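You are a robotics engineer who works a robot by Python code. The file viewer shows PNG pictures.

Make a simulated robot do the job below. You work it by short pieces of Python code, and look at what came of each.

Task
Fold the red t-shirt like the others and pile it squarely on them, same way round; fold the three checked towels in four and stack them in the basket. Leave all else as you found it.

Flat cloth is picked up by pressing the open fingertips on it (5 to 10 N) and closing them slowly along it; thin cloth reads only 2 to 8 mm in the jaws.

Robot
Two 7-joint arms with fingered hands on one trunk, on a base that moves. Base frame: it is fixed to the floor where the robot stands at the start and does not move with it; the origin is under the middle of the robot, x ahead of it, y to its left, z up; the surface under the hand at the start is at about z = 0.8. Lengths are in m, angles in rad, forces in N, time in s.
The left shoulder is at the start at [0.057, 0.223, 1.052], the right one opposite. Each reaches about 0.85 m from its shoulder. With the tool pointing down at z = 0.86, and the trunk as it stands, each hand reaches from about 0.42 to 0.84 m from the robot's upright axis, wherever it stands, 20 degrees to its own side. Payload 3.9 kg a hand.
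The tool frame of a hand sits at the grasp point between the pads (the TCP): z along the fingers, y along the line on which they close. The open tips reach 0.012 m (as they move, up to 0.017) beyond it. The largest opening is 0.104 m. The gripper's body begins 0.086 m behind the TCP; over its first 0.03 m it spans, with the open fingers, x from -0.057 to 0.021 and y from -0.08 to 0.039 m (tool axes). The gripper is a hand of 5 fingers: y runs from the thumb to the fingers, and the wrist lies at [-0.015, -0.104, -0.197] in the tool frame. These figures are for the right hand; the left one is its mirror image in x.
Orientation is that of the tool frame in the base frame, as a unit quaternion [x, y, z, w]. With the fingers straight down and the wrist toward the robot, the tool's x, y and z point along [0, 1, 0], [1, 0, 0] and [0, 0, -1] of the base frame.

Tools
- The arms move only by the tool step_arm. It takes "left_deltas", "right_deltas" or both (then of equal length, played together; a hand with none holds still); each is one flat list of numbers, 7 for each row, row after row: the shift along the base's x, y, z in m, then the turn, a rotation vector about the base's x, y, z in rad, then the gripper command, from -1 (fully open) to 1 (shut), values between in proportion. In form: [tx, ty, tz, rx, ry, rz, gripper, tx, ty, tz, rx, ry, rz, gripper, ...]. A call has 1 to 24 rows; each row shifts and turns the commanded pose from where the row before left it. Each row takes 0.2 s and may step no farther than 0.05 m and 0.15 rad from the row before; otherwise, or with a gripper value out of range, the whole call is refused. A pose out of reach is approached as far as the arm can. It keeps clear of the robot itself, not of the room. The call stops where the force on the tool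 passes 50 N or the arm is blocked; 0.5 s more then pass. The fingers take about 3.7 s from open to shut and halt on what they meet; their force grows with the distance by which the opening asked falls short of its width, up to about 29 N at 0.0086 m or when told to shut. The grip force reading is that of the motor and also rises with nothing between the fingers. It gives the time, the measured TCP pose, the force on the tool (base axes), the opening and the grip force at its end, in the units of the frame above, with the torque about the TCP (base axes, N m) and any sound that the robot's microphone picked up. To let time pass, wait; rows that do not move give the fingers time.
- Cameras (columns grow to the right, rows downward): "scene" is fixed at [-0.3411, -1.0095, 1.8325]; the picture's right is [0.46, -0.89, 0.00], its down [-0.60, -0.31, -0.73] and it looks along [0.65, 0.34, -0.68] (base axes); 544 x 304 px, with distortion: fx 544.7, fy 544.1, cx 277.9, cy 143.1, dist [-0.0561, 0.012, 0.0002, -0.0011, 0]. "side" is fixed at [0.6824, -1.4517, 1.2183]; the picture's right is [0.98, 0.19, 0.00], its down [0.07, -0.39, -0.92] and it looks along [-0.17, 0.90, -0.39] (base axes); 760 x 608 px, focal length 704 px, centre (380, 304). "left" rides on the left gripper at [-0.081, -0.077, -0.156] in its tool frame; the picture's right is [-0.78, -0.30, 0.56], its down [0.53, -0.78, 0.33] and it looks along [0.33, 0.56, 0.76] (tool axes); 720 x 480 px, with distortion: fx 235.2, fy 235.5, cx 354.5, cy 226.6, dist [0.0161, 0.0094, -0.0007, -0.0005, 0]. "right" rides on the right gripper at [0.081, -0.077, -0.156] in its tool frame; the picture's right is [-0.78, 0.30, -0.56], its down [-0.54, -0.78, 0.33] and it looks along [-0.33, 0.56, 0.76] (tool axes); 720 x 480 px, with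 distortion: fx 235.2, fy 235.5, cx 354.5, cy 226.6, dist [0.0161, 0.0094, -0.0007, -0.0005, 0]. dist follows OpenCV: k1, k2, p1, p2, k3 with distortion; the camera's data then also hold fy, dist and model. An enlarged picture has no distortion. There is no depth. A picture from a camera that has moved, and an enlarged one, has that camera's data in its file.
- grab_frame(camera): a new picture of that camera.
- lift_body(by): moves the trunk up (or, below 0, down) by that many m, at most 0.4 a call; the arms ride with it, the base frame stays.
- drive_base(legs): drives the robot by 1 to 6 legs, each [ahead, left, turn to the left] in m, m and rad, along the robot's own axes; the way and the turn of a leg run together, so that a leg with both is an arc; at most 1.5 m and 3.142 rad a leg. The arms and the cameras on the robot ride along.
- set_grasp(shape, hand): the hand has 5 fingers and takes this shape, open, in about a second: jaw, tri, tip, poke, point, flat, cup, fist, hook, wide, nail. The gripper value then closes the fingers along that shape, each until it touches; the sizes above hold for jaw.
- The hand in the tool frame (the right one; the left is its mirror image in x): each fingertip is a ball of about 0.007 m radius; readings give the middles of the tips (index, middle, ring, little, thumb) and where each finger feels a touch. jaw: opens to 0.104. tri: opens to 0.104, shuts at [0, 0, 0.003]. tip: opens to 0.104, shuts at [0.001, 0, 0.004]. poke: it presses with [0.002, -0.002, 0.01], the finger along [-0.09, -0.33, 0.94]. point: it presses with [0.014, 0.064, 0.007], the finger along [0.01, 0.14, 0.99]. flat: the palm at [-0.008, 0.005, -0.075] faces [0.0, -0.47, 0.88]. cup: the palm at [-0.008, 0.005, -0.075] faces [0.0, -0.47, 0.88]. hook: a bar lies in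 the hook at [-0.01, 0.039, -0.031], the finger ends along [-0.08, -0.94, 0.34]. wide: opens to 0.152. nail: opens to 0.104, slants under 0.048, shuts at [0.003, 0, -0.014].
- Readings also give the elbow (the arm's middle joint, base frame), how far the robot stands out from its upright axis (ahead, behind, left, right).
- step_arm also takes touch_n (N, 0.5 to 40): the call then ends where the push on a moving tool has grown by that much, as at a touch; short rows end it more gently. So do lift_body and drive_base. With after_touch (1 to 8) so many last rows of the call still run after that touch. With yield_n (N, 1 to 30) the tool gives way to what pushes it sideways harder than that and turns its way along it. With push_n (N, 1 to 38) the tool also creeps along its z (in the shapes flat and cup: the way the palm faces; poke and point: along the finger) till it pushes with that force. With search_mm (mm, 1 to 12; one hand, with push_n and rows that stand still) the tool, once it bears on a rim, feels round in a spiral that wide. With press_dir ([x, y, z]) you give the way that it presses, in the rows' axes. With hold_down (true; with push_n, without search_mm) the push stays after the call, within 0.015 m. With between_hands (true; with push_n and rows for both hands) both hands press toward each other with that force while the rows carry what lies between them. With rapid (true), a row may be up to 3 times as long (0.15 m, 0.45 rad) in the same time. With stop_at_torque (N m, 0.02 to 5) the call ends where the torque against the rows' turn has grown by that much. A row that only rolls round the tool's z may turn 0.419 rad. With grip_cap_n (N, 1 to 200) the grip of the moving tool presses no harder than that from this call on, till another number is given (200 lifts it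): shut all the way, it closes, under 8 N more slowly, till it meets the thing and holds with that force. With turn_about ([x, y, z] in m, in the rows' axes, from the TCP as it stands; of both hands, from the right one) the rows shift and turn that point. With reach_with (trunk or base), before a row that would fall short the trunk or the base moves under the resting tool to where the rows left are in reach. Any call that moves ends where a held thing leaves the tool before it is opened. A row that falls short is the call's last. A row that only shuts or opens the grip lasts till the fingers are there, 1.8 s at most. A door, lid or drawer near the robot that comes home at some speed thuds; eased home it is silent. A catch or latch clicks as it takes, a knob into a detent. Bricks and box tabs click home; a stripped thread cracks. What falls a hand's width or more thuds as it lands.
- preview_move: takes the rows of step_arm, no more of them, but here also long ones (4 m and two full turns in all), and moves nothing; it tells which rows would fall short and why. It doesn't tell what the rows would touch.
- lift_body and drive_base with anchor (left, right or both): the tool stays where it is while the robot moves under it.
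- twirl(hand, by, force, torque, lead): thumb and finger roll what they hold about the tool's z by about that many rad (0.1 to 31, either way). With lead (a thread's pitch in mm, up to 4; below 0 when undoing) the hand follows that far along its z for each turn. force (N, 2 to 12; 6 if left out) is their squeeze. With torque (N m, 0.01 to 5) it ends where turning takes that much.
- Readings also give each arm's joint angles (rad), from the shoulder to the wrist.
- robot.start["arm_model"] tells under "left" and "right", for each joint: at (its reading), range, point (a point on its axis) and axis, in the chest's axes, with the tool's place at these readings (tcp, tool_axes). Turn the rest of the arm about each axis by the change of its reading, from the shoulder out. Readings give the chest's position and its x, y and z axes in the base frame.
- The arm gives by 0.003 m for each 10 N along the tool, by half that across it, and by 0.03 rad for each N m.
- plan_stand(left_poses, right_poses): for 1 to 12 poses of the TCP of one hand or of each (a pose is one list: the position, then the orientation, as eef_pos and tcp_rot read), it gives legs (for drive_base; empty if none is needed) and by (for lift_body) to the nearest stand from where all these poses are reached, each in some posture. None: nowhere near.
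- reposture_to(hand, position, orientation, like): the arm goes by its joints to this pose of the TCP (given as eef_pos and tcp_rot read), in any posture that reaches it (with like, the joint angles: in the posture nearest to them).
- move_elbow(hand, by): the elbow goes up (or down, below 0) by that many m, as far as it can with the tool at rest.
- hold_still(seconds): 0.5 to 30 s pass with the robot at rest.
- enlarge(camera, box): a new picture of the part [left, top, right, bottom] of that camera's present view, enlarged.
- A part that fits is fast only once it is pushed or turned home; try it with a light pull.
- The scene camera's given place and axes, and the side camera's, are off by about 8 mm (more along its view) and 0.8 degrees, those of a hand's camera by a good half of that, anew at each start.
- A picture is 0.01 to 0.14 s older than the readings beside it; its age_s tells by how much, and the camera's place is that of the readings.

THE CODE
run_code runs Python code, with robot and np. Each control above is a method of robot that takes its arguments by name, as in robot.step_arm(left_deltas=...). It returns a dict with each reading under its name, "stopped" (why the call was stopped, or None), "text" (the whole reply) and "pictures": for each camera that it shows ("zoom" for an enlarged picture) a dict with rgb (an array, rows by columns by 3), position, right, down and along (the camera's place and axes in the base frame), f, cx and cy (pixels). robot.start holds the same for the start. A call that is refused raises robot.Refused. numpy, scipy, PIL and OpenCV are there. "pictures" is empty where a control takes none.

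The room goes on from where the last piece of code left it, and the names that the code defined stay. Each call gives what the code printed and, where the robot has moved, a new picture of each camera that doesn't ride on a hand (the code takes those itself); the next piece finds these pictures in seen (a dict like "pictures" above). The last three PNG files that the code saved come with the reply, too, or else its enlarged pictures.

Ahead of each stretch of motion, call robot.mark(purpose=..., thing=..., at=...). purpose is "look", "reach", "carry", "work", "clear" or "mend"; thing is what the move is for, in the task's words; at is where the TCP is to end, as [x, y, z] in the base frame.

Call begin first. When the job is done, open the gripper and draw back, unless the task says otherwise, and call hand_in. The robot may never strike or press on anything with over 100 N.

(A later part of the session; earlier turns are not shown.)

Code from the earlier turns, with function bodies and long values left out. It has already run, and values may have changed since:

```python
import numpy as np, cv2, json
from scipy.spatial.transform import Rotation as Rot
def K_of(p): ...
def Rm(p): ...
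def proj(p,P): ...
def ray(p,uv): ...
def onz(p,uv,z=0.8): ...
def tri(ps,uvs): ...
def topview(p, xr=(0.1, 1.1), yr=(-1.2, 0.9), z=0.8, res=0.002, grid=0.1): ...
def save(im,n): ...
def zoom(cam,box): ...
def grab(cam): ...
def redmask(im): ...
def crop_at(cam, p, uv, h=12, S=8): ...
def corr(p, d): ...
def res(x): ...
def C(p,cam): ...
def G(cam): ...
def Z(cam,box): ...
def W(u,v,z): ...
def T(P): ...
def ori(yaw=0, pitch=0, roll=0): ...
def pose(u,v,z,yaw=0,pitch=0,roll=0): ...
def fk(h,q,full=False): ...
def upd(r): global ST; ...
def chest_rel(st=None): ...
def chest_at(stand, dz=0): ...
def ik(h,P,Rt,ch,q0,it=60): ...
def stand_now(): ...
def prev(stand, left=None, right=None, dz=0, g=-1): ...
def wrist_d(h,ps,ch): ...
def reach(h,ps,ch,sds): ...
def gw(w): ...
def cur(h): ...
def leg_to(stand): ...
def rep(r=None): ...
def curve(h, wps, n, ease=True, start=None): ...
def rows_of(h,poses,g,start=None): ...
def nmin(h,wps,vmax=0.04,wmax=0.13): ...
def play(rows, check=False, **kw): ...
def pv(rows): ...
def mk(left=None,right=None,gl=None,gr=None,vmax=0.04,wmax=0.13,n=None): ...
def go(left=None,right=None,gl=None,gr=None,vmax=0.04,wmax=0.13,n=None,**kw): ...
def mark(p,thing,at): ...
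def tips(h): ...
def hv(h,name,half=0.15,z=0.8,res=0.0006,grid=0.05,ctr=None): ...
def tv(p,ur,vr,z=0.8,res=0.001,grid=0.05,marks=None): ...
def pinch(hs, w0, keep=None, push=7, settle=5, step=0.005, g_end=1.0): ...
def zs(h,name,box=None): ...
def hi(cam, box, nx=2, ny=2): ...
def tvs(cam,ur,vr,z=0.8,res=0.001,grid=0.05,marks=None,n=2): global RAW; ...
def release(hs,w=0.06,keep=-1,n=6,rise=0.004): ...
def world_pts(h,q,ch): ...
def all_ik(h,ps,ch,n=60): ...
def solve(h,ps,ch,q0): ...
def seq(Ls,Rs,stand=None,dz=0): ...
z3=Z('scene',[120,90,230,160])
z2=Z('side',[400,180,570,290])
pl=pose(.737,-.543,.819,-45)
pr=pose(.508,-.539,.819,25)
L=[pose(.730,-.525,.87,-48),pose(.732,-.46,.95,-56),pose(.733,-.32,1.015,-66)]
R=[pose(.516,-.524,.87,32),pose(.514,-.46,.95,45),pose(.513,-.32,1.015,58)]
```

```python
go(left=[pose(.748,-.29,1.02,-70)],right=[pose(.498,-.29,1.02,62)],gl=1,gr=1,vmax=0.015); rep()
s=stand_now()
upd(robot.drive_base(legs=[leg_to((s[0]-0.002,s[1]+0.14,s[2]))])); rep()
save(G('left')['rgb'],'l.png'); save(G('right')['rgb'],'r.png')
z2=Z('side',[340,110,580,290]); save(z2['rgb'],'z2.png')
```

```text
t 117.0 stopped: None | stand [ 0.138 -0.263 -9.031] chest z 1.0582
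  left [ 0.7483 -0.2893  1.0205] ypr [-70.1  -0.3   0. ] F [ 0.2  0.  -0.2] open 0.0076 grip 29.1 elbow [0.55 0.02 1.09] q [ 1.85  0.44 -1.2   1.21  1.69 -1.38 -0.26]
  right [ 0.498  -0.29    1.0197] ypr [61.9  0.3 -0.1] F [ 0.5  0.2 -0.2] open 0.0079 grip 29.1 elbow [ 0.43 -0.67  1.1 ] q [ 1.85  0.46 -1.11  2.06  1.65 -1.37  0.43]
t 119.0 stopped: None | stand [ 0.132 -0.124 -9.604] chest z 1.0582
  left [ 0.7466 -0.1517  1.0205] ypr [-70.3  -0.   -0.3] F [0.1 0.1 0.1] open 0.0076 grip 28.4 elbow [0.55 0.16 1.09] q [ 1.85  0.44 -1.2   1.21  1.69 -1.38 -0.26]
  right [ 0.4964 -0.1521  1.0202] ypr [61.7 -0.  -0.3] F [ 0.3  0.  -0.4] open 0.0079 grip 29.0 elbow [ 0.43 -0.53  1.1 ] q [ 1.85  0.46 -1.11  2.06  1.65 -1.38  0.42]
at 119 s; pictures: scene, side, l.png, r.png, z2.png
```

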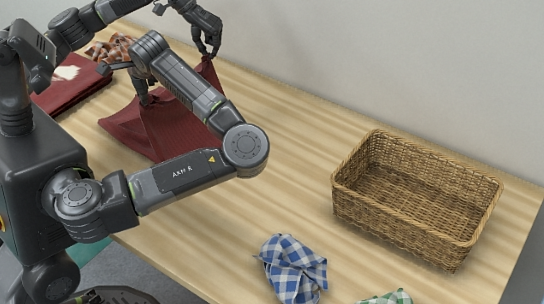

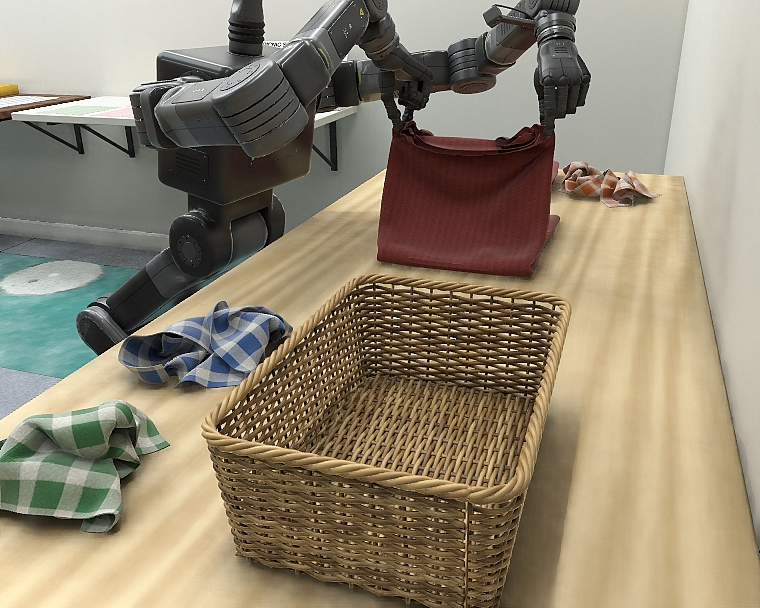

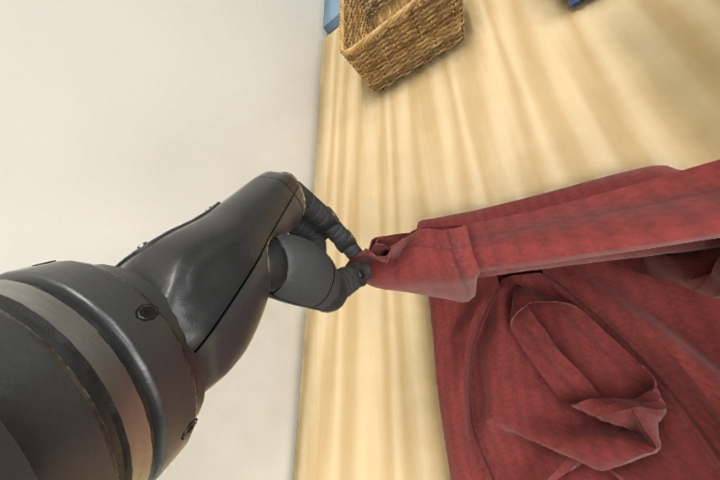

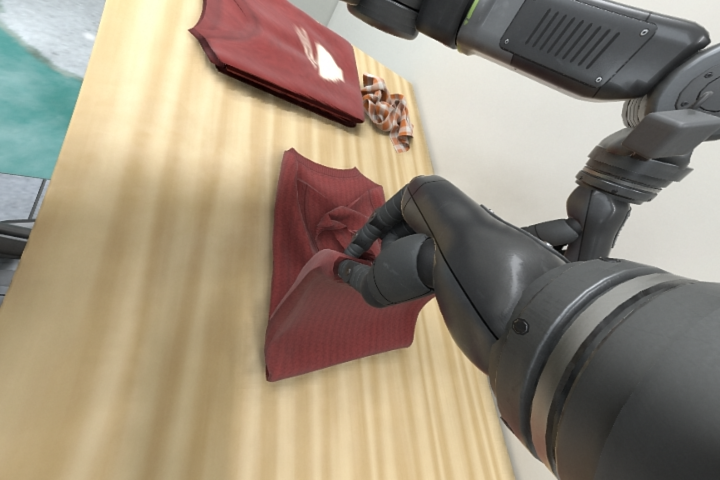

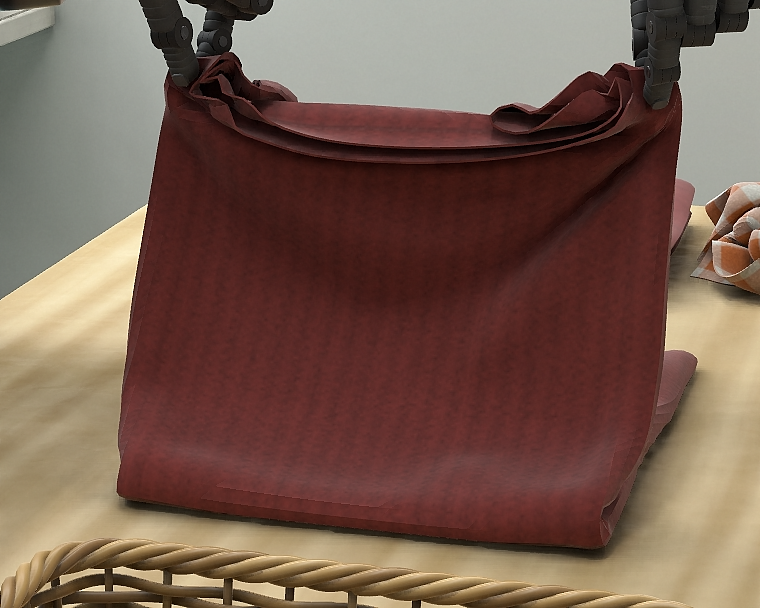

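```python
p=G('right'); save(tv(p,(0.28,0.95),(-0.35,0.6),z=0.808,res=0.001),'t1.png')
zz=Z('right',[170,0,430,200]); save(zz['rgb'],'r.png')
for pl_,pr_ in [(30,-20),(30,-30),(20,-10)]:
    Ls=[pose(.752,-.05,.975,-78,pl_/2),pose(.754,.02,.90,-85,pl_),pose(.755,.06,.845,-88,pl_)]
    Rs=[pose(.50,-.05,.975,70,pr_/2),pose(.503,.02,.90,78,pr_),pose(.505,.06,.85,82,pr_)]
    print(pl_,pr_,seq(Ls,Rs))
```

```text
30 -20 []
30 -30 [('right', 'row 3 (row 3: joint 2 at its end (1 is at the shoulder); short by 0.031 m and 0.035 rad; no clear posture reaches the last pose from here; it does wit')]
20 -10 []
at 119 s; pictures: scene, side, t1.png, r.png
```

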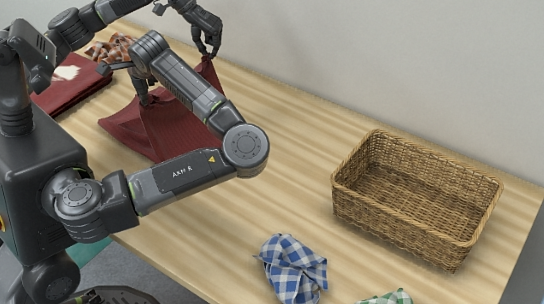

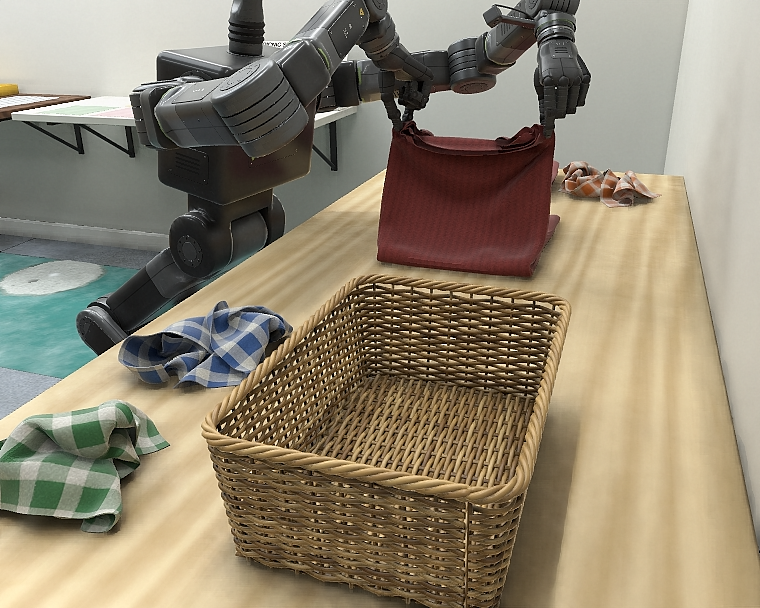

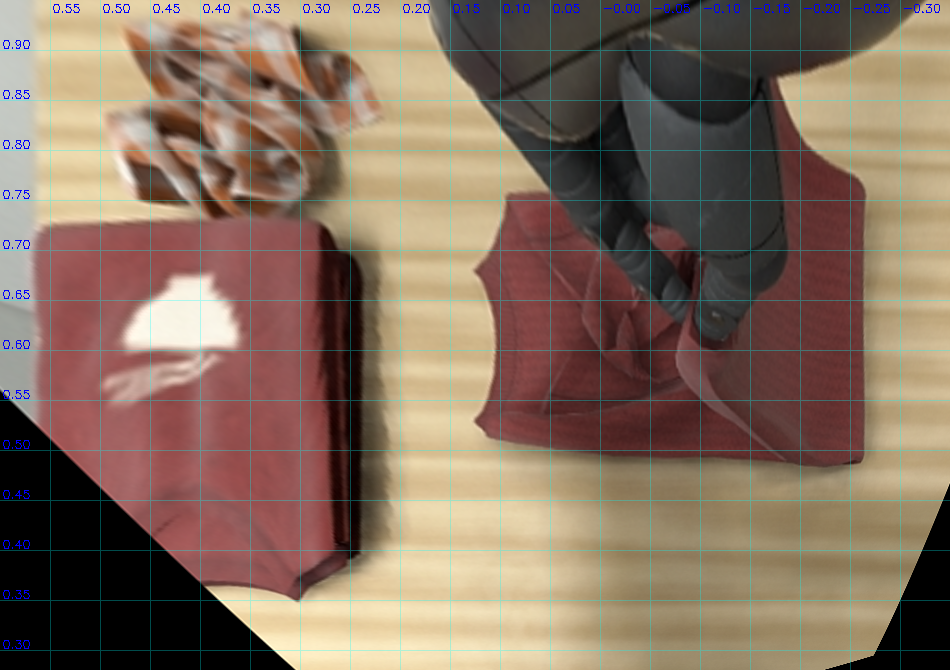

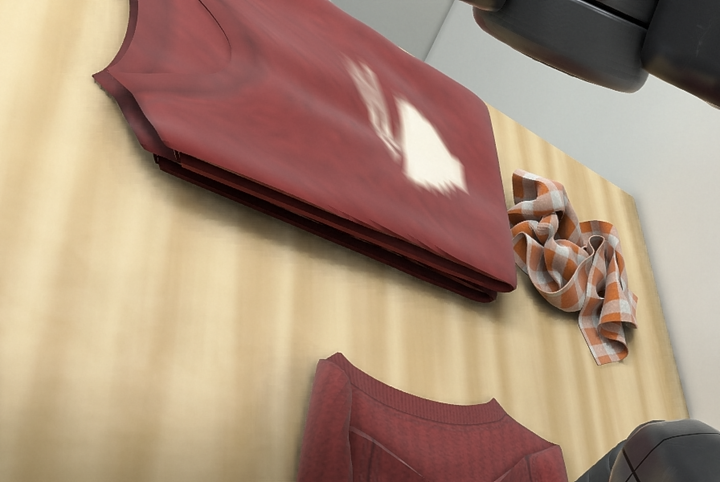

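```python
Ls=[pose(.750,-.055,.975,-78,15),pose(.752,.012,.905,-85,30),pose(.752,.048,.848,-88,30)]
Rs=[pose(.498,-.055,.975,70,-10),pose(.500,.012,.905,78,-20),pose(.501,.048,.852,82,-20)]
mark('work','red t-shirt: fold the hem onto the shoulders',Ls[-1])
r=go(left=Ls,right=Rs,gl=1,gr=1,vmax=0.028); rep()
hv('left','l.png',half=0.2,res=0.0008,z=0.82,ctr=(.63,-.02)); hv('right','r.png',half=0.2,res=0.0008,z=0.82,ctr=(.63,-.02))
z2=Z('side',[360,150,600,290]); save(z2['rgb'],'z2.png')
print(T(onz(z2,[(130,440),(560,470)],0.805)))
```

```text
t 122.5 stopped: None | stand [ 0.132 -0.124 -9.604] chest z 1.0586
  left [0.752  0.0474 0.8479] ypr [-87.7  30.3   0. ] F [-0.   0.3  0.3] open 0.0059 grip 29.0 elbow [0.46 0.29 0.94] q [ 1.17  0.86 -0.8   1.12  2.24 -1.35 -1.35]
  right [0.501  0.0475 0.8521] ypr [ 81.9 -20.   -0.1] F [ 0.2 -0.2  0. ] open 0.0079 grip 29.2 elbow [ 0.48 -0.29  1.07] q [ 1.8  -0.3  -1.56  1.4   1.6  -1.28  0.1 ]
[[ 0.53280898 -0.26029924  0.805     ]
 [ 0.75950417 -0.24143186  0.805     ]]
at 123 s; pictures: scene, side, l.png, r.png, z2.png
```

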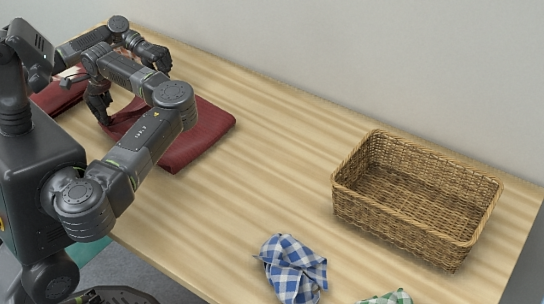

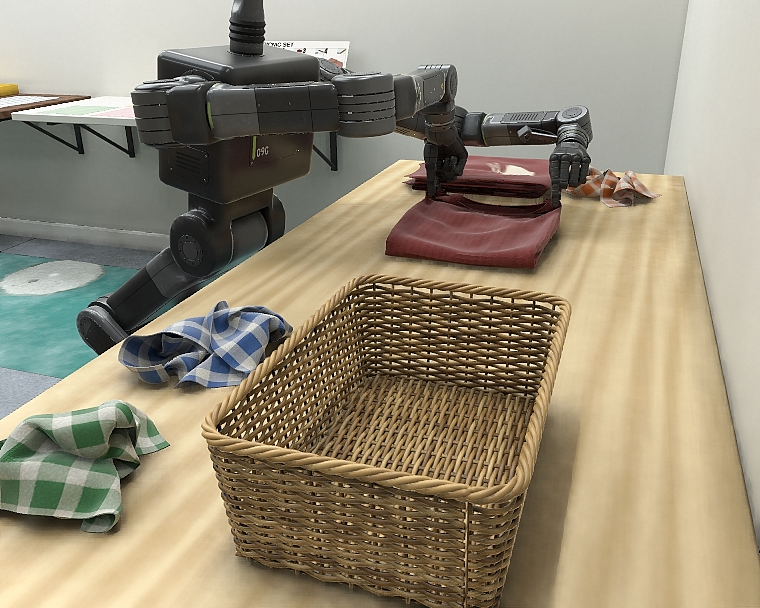

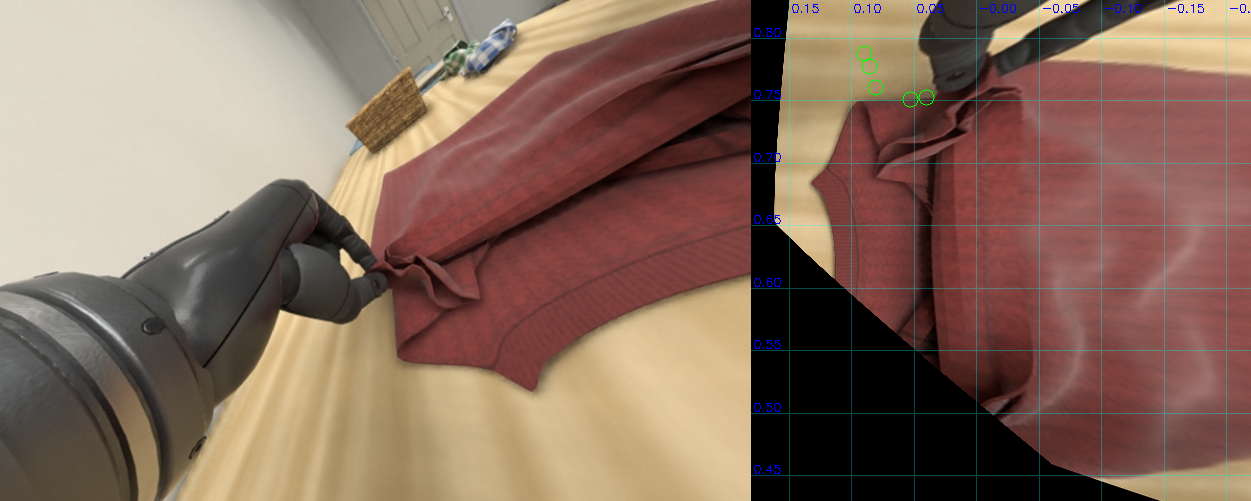

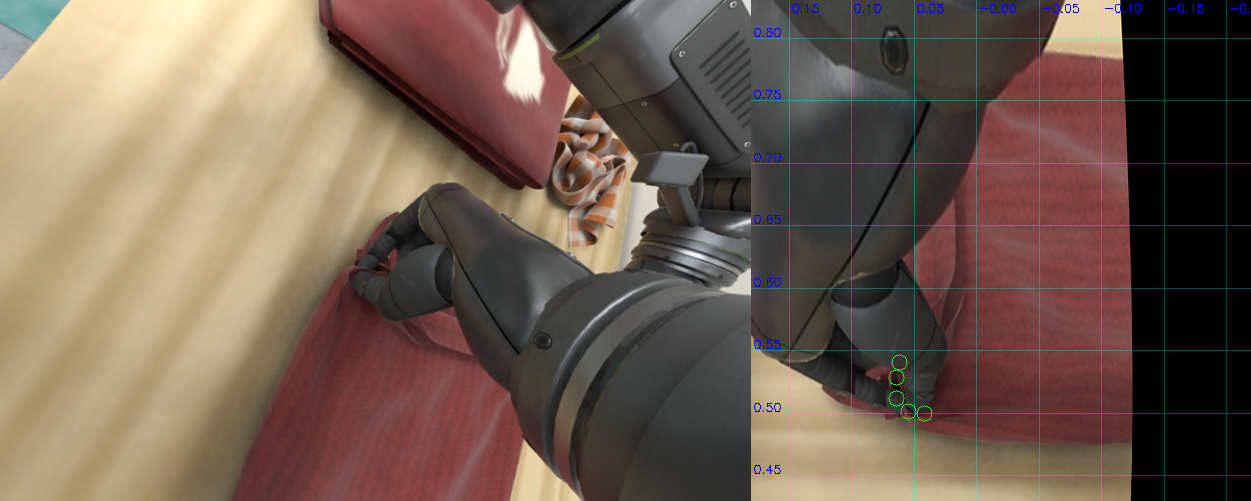

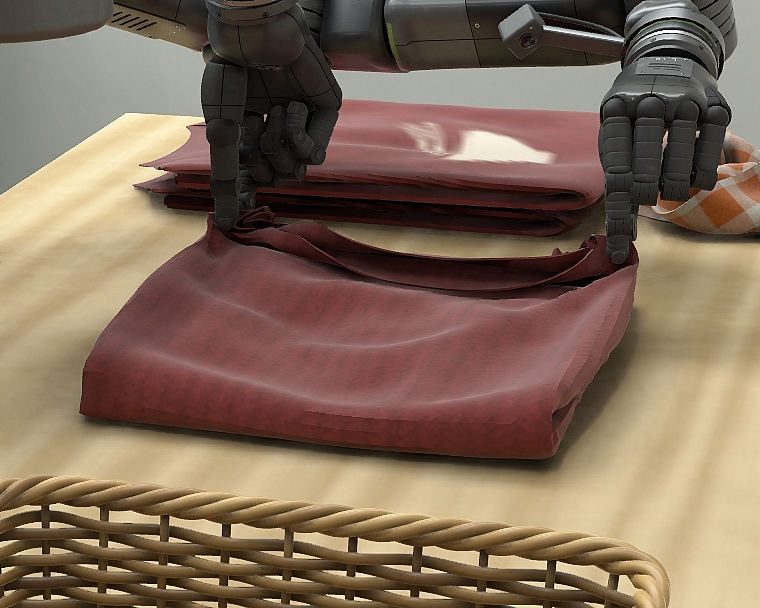

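```python
z3=Z('scene',[140,80,260,190])
print(T(onz(z2,[(80,413),(555,457)],0.803)))
save(tvs('scene',(0.4,0.9),(-0.35,0.3),z=0.81),'t1.png')
Ls=[pose(.751,.054,.836,-88,30)]; Rs=[pose(.501,.054,.842,82,-20)]
go(left=Ls,right=Rs,gl=1,gr=1,vmax=0.008)
mark('clear','red t-shirt',pose(.75,.08,.86))
rows={}
for h,dy in (('left',0.022),('right',0.02)):
    ws=[.012,.012,.02,.03,.04,.05,.055,.055,.055]
    rows[h]=np.array([list(W(0,dy/5,0.003 if h=='left' else 0.002)*(1 if 2<=i<7 else 0))+[0,0,0,gw(w)] for i,w in enumerate(ws)])
print(pv(rows)); play(rows); rep()
z2=Z('side',[360,150,600,290]); save(z2['rgb'],'z2.png')
save(G('left')['rgb'],'l.png')
```

```text
[[ 0.49069226 -0.22033285  0.803     ]
 [ 0.75382946 -0.21728882  0.803     ]]
[]
t 126.9 stopped: None | stand [ 0.132 -0.124 -9.604] chest z 1.0586
  left [0.7512 0.0757 0.8509] ypr [-88.2  29.6   0.1] F [0.4 0.2 0.2] open 0.0531 grip 0.2 elbow [0.46 0.3  0.95] q [ 1.18  0.89 -0.78  1.07  2.24 -1.42 -1.38]
  right [0.5014 0.0742 0.8516] ypr [ 81.9 -20.   -0.1] F [-0.1 -0.  -0.1] open 0.0535 grip 0.1 elbow [ 0.47 -0.26  1.07] q [ 1.79 -0.38 -1.55  1.29  1.59 -1.29  0.08]
at 127 s; pictures: scene, side, t1.png, z2.png, l.png
```

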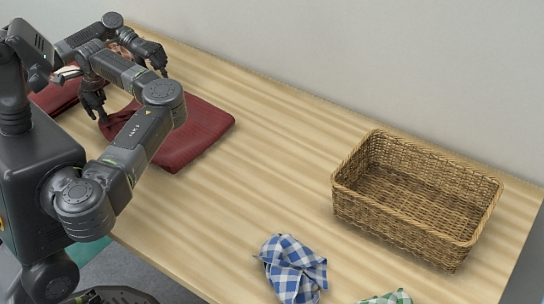

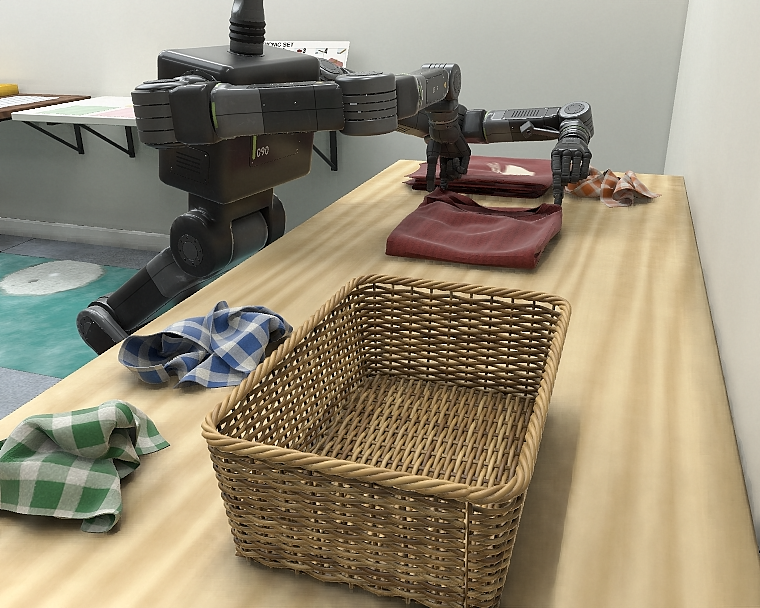

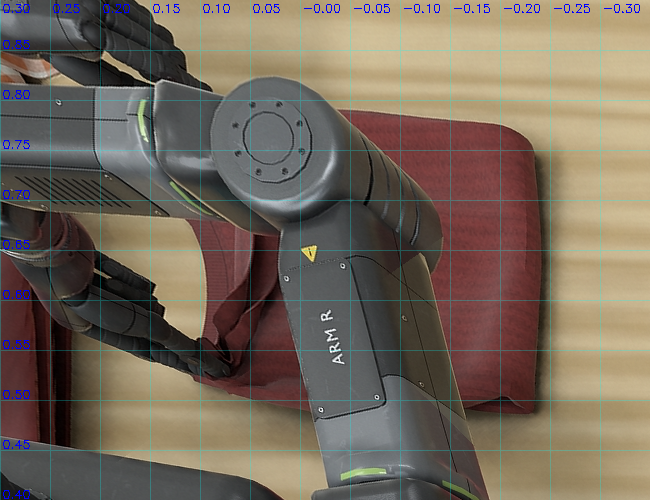

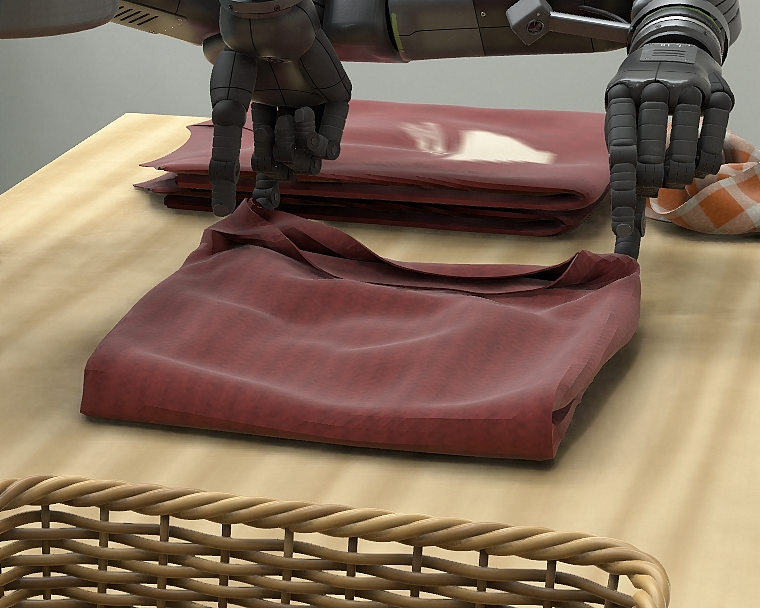

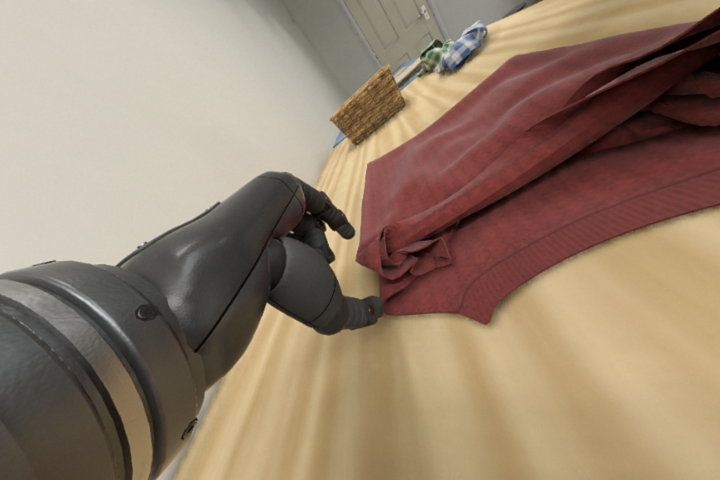

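```python
pl=pose(.705,.0,.885,-70,10); pr=pose(.545,.0,.89,75,0)
mark('work','red t-shirt: smooth the hem',pl)
go(left=[pose(.748,.07,.885,-84,24),pl],right=[pose(.505,.065,.89,80,-12),pr],gl=gw(.02),gr=gw(.02)); rep()
zl=Z('left',[330,130,720,400]); save(zl['rgb'],'l.png')
z2=Z('side',[400,170,580,260]); save(z2['rgb'],'z2.png')
zr=Z('right',[230,170,480,420]); save(zr['rgb'],'r.png')
```

```text
t 128.4 stopped: None | stand [ 0.132 -0.124 -9.604] chest z 1.0584
  left [7.049e-01 1.000e-04 8.850e-01] ypr [-69.8  10.   -0. ] F [0.9 0.5 0.2] open 0.0208 grip 0.1 elbow [0.45 0.33 0.99] q [ 1.36  1.02 -1.02  1.71  1.76 -1.07 -0.48]
  right [ 5.448e-01 -1.000e-04  8.901e-01] ypr [75.5  0.2  0. ] F [-0.1 -0.   0. ] open 0.0185 grip 0.1 elbow [ 0.48 -0.4   1.07] q [ 1.8   0.06 -1.52  1.69  1.53 -0.97  0.17]
at 128 s; pictures: scene, side, l.png, z2.png, r.png
```

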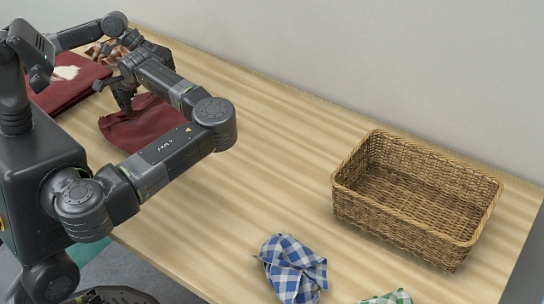

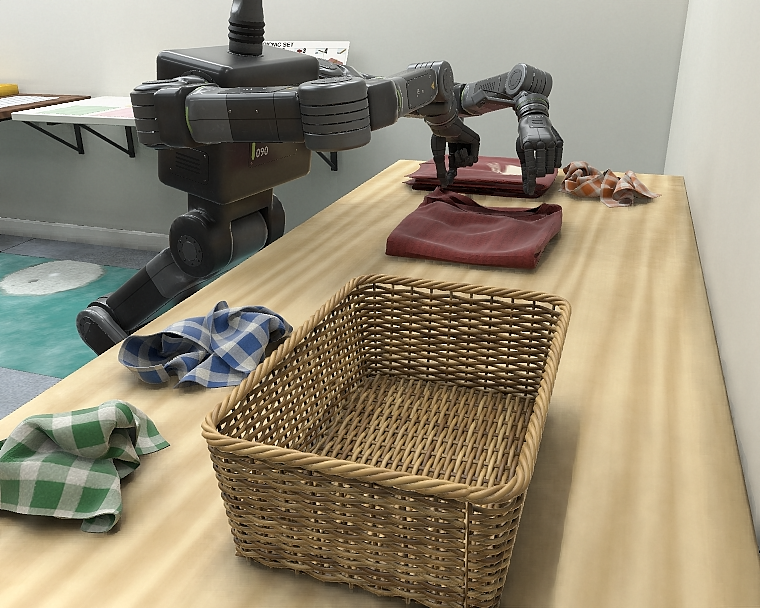

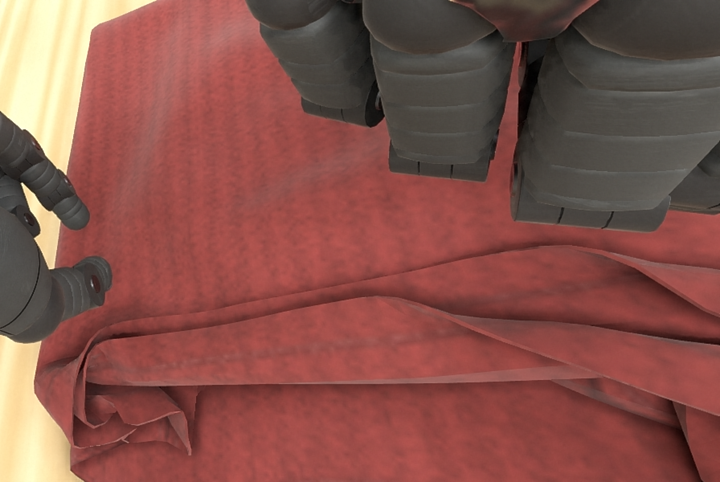

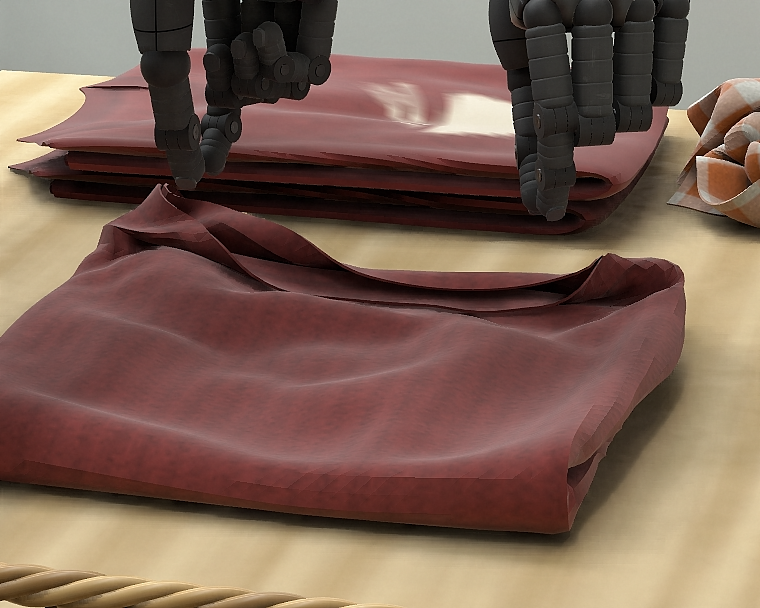

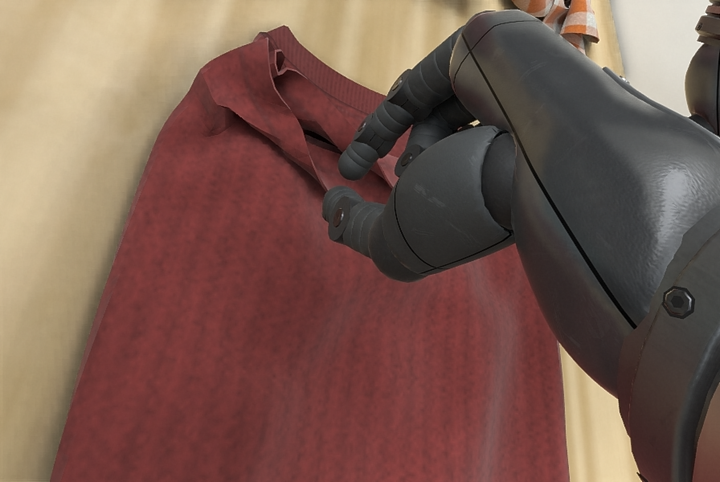

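```python
def tri_curve(pa,ua,pb,curve_b):
    cb=np.array(curve_b,float); s=np.linspace(0,len(cb)-1,200); cs=np.c_[np.interp(s,np.arange(len(cb)),cb[:,0]),np.interp(s,np.arange(len(cb)),cb[:,1])]
    best=min((tri([pa,pb],[ua,c]) for c in cs),key=lambda x:sum(x[1])); return np.round(T(best[0]),3),np.round(best[1],1)
inner=[(165,186),(240,212),(300,238),(340,265),(400,285),(480,292),(560,282),(590,268),(603,254)]
outer=[(165,195),(205,225),(240,265),(280,290),(350,301),(480,311),(560,304),(585,285),(603,254)]
for ua in [(150,333),(378,296),(560,323)]: print('inner',tri_curve(zl,ua,z2,inner))
for ua in [(150,318),(378,277),(555,246),(650,265)]: print('outer',tri_curve(zl,ua,z2,outer))
print('near peak',tri([zr,z2],[(266,33),(163,185)]))
print(T(tri([zr,z2],[(266,33),(163,185)])[0]))
```

```text
inner (array([0.697, 0.026, 0.832]), array([0. , 0.2]))
inner (array([0.602, 0.02 , 0.843]), array([0.6, 0.4]))
inner (array([0.564, 0.034, 0.855]), array([0.5, 0.2]))
outer (array([0.701, 0.017, 0.825]), array([0.5, 0.6]))
outer (array([0.602, 0.008, 0.825]), array([0.9, 0.7]))
outer (array([0.556, 0.01 , 0.846]), array([0.1, 0.2]))
outer (array([0.543, 0.02 , 0.853]), array([1.1, 0.5]))
near peak (array([0.51213781, 0.01274197, 0.85291778]), [4.300745501472622, 4.444626073480075])
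[0.50523319 0.0847757  0.85291778]
at 128 s; pictures: none, as the robot has not moved
```

```python
Ls=[pose(.70,-.015,.832,-70,5),pose(.70,.03,.829,-70,5),pose(.70,.095,.827,-70,5),pose(.705,.12,.885,-70,5)]
Rs=[pose(.555,-.02,.845,78,0),pose(.55,.03,.84,80,3),pose(.545,.10,.836,84,8),pose(.545,.115,.89,84,10)]
mark('work','red t-shirt: smooth the hem',Ls[-1])
go(left=Ls,right=Rs,vmax=0.018); rep()
zl=Z('left',[330,100,720,370]); save(zl['rgb'],'l.png')
z2=Z('side',[380,170,580,275]); save(z2['rgb'],'z2.png')
zr=Z('right',[230,220,480,470]); save(zr['rgb'],'r.png')
```

```text
t 133.1 stopped: None | stand [ 0.132 -0.124 -9.604] chest z 1.0581
  left [0.7054 0.1197 0.8847] ypr [-70.3   5.2   0. ] F [0.5 0.1 0.3] open 0.0198 grip 0.1 elbow [0.41 0.36 1.01] q [ 1.34  1.18 -0.97  1.58  1.91 -1.24 -0.75]
  right [0.5451 0.1153 0.8901] ypr [83.6 10.   0.1] F [ 0.1  0.2 -0.1] open 0.0191 grip 0.0 elbow [ 0.48 -0.32  1.05] q [ 1.72 -0.19 -1.5   1.41  1.57 -0.82 -0.04]
at 133 s; pictures: scene, side, l.png, z2.png, r.png
```

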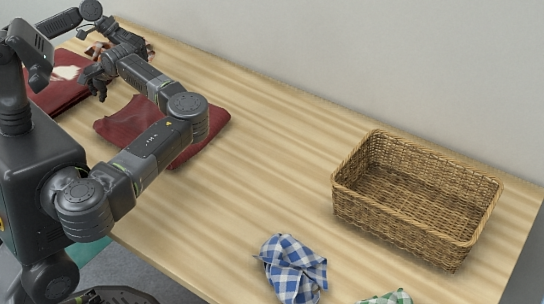

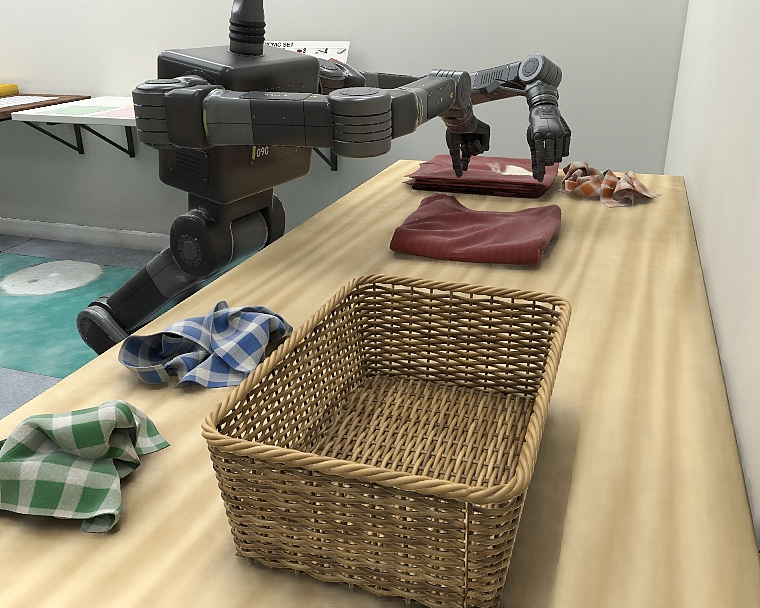

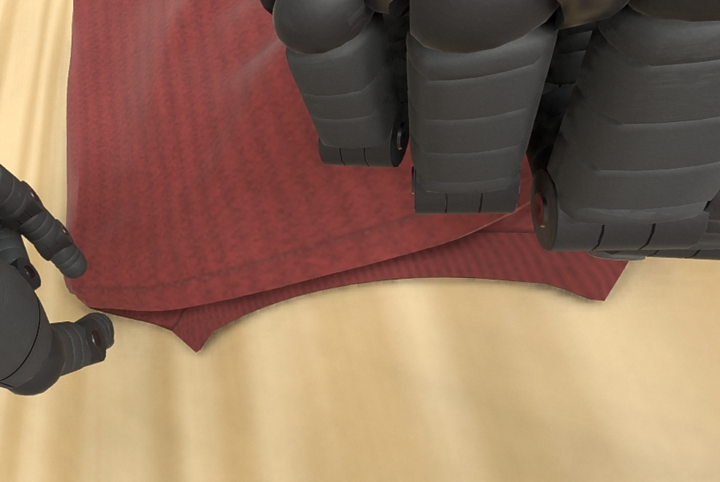

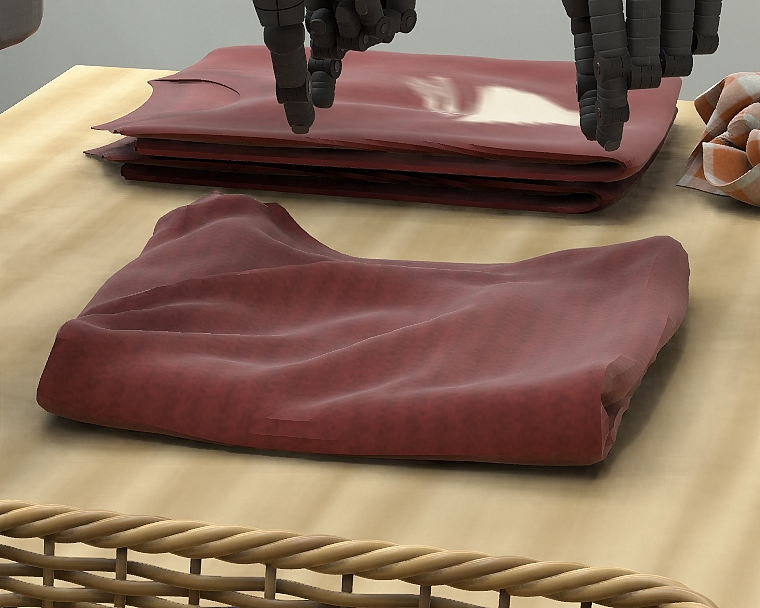

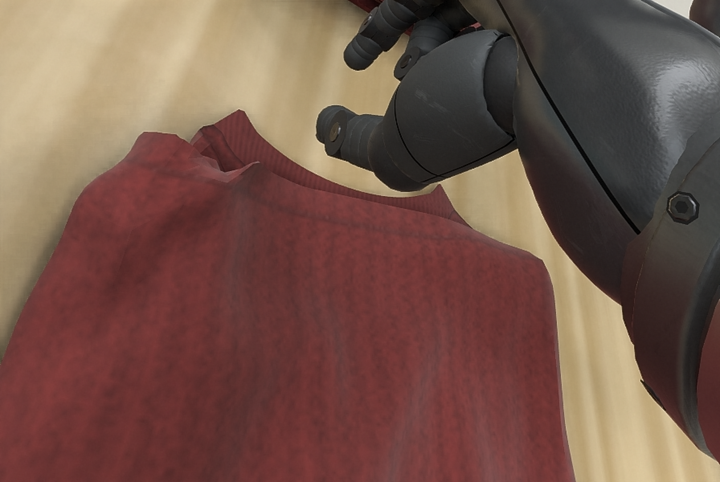

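```python
print(T(onz(z2,[(40,405),(300,452),(600,462)],0.803)))
for stand in [(0.10,-0.46,22),(0.11,-0.42,18),(0.10,-0.50,28),(0.12,-0.40,12)]:
  for yl,yr in [(65,80),(75,85)]:
    cp,cR=chest_at(stand); out=[]
    for h,ps,sd in (('left',pose(.515,-.195,.815,yl),[1.6,.8,-1.4,1.8,1.0,-1.3,1.5]),('right',pose(.73,-.195,.815,yr),[1.7,.3,-1.4,1.0,1.5,-1,0])):
        q,e=solve(h,ps,(cp,cR),sd); out.append((np.round(q,2),round(e,4)))
    print(stand,yl,yr,out)
```

```text
[[ 0.49036487 -0.18967556  0.803     ]
 [ 0.62442511 -0.21979144  0.803     ]
 [ 0.75524363 -0.19530125  0.803     ]]
(0.1, -0.46, 22) 65 80 [(array([ 1.63,  0.37, -1.58,  1.92,  0.95, -1.98,  2.19]), np.float64(0.0)), (array([ 1.59,  0.16, -1.37,  0.81,  1.62, -1.  , -0.46]), np.float64(0.0))]
(0.1, -0.46, 22) 75 85 [(array([ 1.72,  0.32, -1.67,  1.85,  1.1 , -1.97,  2.39]), np.float64(0.0)), (array([ 1.59,  0.13, -1.34,  0.73,  1.68, -1.05, -0.61]), np.float64(0.0002))]
(0.11, -0.42, 18) 65 80 [(array([ 1.72,  0.35, -1.69,  1.99,  1.09, -1.97,  2.4 ]), np.float64(0.0001)), (array([ 1.58,  0.2 , -1.38,  0.93,  1.62, -1.  , -0.44]), np.float64(0.0))]
(0.11, -0.42, 18) 75 85 [(array([ 1.81,  0.29, -1.77,  1.92,  1.24, -1.94,  2.58]), np.float64(0.0)), (array([ 1.58,  0.18, -1.35,  0.87,  1.67, -1.05, -0.58]), np.float64(0.0001))]
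(0.1, -0.5, 28) 65 80 [(array([ 1.61,  0.35, -1.55,  1.84,  0.88, -1.91,  2.03]), np.float64(0.0)), (array([ 1.59,  0.22, -1.38,  0.8 ,  1.6 , -0.98, -0.4 ]), np.float64(0.0))]
(0.1, -0.5, 28) 75 85 [(array([ 1.63,  0.29, -1.57,  1.77,  0.95, -1.98,  2.18]), np.float64(0.0)), (array([ 1.59,  0.19, -1.34,  0.73,  1.66, -1.02, -0.56]), np.float64(0.0001))]
(0.12, -0.4, 12) 65 80 [(array([ 1.82,  0.4 , -1.79,  2.09,  1.21, -1.94,  2.58]), np.float64(0.0)), (array([ 1.58,  0.1 , -1.38,  0.9 ,  1.63, -1.02, -0.48]), np.float64(0.0001))]
(0.12, -0.4, 12) 75 85 [(array([ 1.82,  0.36, -1.79,  2.02,  1.31, -1.97,  2.73]), np.float64(0.0)), (array([ 1.58,  0.07, -1.36,  0.83,  1.68, -1.06, -0.63]), np.float64(0.0))]
at 133 s; pictures: none, as the robot has not moved
```

```python
def carry_to(ps,frm,to):
    # pose that rides with the robot from stand frm to stand to
    a=W(frm[0],frm[1],0); b=W(to[0],to[1],0); Rz=Rot.from_euler('z',to[2]-frm[2],degrees=True)
    return list(b+Rz.apply(np.array(ps[:3])-a))+list((Rz*Rot.from_quat(ps[3:])).as_quat())
S2=(0.095,-0.49,27)
gl_=pose(.515,-.20,.90,62,12); gr_=pose(.73,-.20,.90,80,12)
al=carry_to(gl_,S2,stand_now()); ar=carry_to(gr_,S2,stand_now())
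print(np.round(T(al[:3]),3),np.round(T(ar[:3]),3))
Ls=[pose(.69,.13,.93,-50,8),pose(.66,.06,.93,-15,10),pose(.63,-.06,.91,15,12),al]
Rs=[pose(.55,-.05,.92,70,10),pose(.62,-.28,.92,55,12),pose(.75,-.29,.91,46,12),ar]
rows=mk(left=Ls,right=Rs,gl=gw(.04),gr=gw(.04)); print(len(rows['left']),pv(rows))
```

```text
[ 0.642 -0.141  0.9  ] [ 0.815 -0.269  0.9  ]
24 []
at 133 s; pictures: scene, side
```

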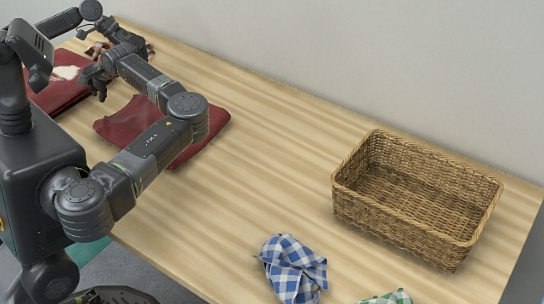

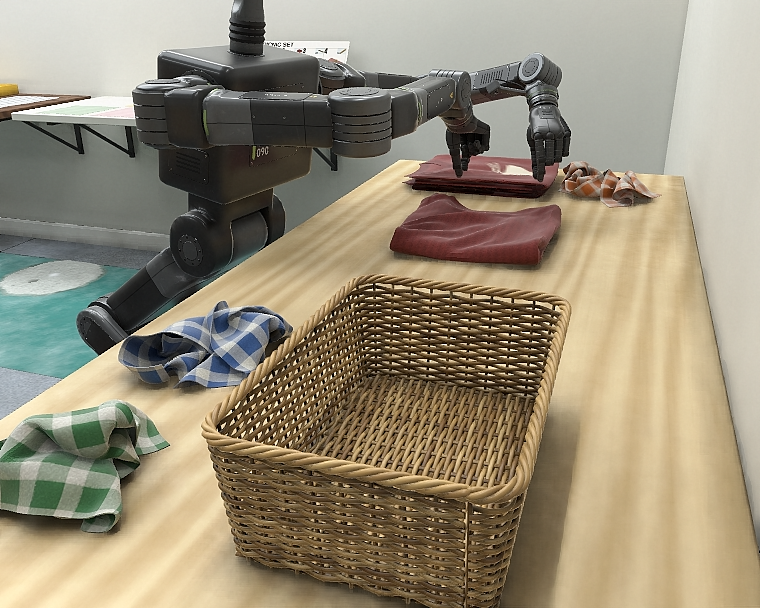

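```python
mark('reach','red t-shirt: crease end of the folded shirt',pose(.73,-.195,.82))
play(rows); rep()
upd(robot.drive_base(legs=[leg_to(S2)])); rep()
hv('left','l.png',half=0.16,res=0.00065,z=0.815,ctr=(.6,-.12)); hv('right','r.png',half=0.2,res=0.0008,z=0.815,ctr=(.63,-.06))
save(tvs('scene',(0.3,0.9),(-0.35,0.55),z=0.815),'t1.png')
```

```text
t 139.0 stopped: None | stand [ 0.132 -0.124 -9.604] chest z 1.0572
  left [ 0.6414 -0.1412  0.8996] ypr [25.3 11.8  0.1] F [0.7 0.1 0.3] open 0.0386 grip 0.1 elbow [0.55 0.11 1.1 ] q [ 1.91  0.29 -1.68  1.93  1.01 -1.97  2.13]
  right [ 0.8146 -0.2702  0.9007] ypr [43.6 11.9 -0.1] F [-0.2 -0.   0.1] open 0.0389 grip 0.2 elbow [ 0.44 -0.51  1.04] q [ 1.71  0.38 -1.42  1.06  1.74 -0.85 -0.35]
t 141.5 stopped: None | stand [ 0.097 -0.485 27.351] chest z 1.0571
  left [ 0.5138 -0.1899  0.8991] ypr [62.5 11.5  0.1] F [-0.1  1.2  0.3] open 0.0386 grip 0.0 elbow [ 0.29 -0.05  1.1 ] q [ 1.91  0.29 -1.68  1.93  1.01 -1.97  2.13]
  right [ 0.7293 -0.1887  0.9001] ypr [80.7 11.8 -0.2] F [-0.3 -0.1  0. ] open 0.0389 grip 0.0 elbow [ 0.58 -0.6   1.04] q [ 1.71  0.38 -1.42  1.05  1.74 -0.85 -0.35]
at 141 s; pictures: scene, side, l.png, r.png, t1.png
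```

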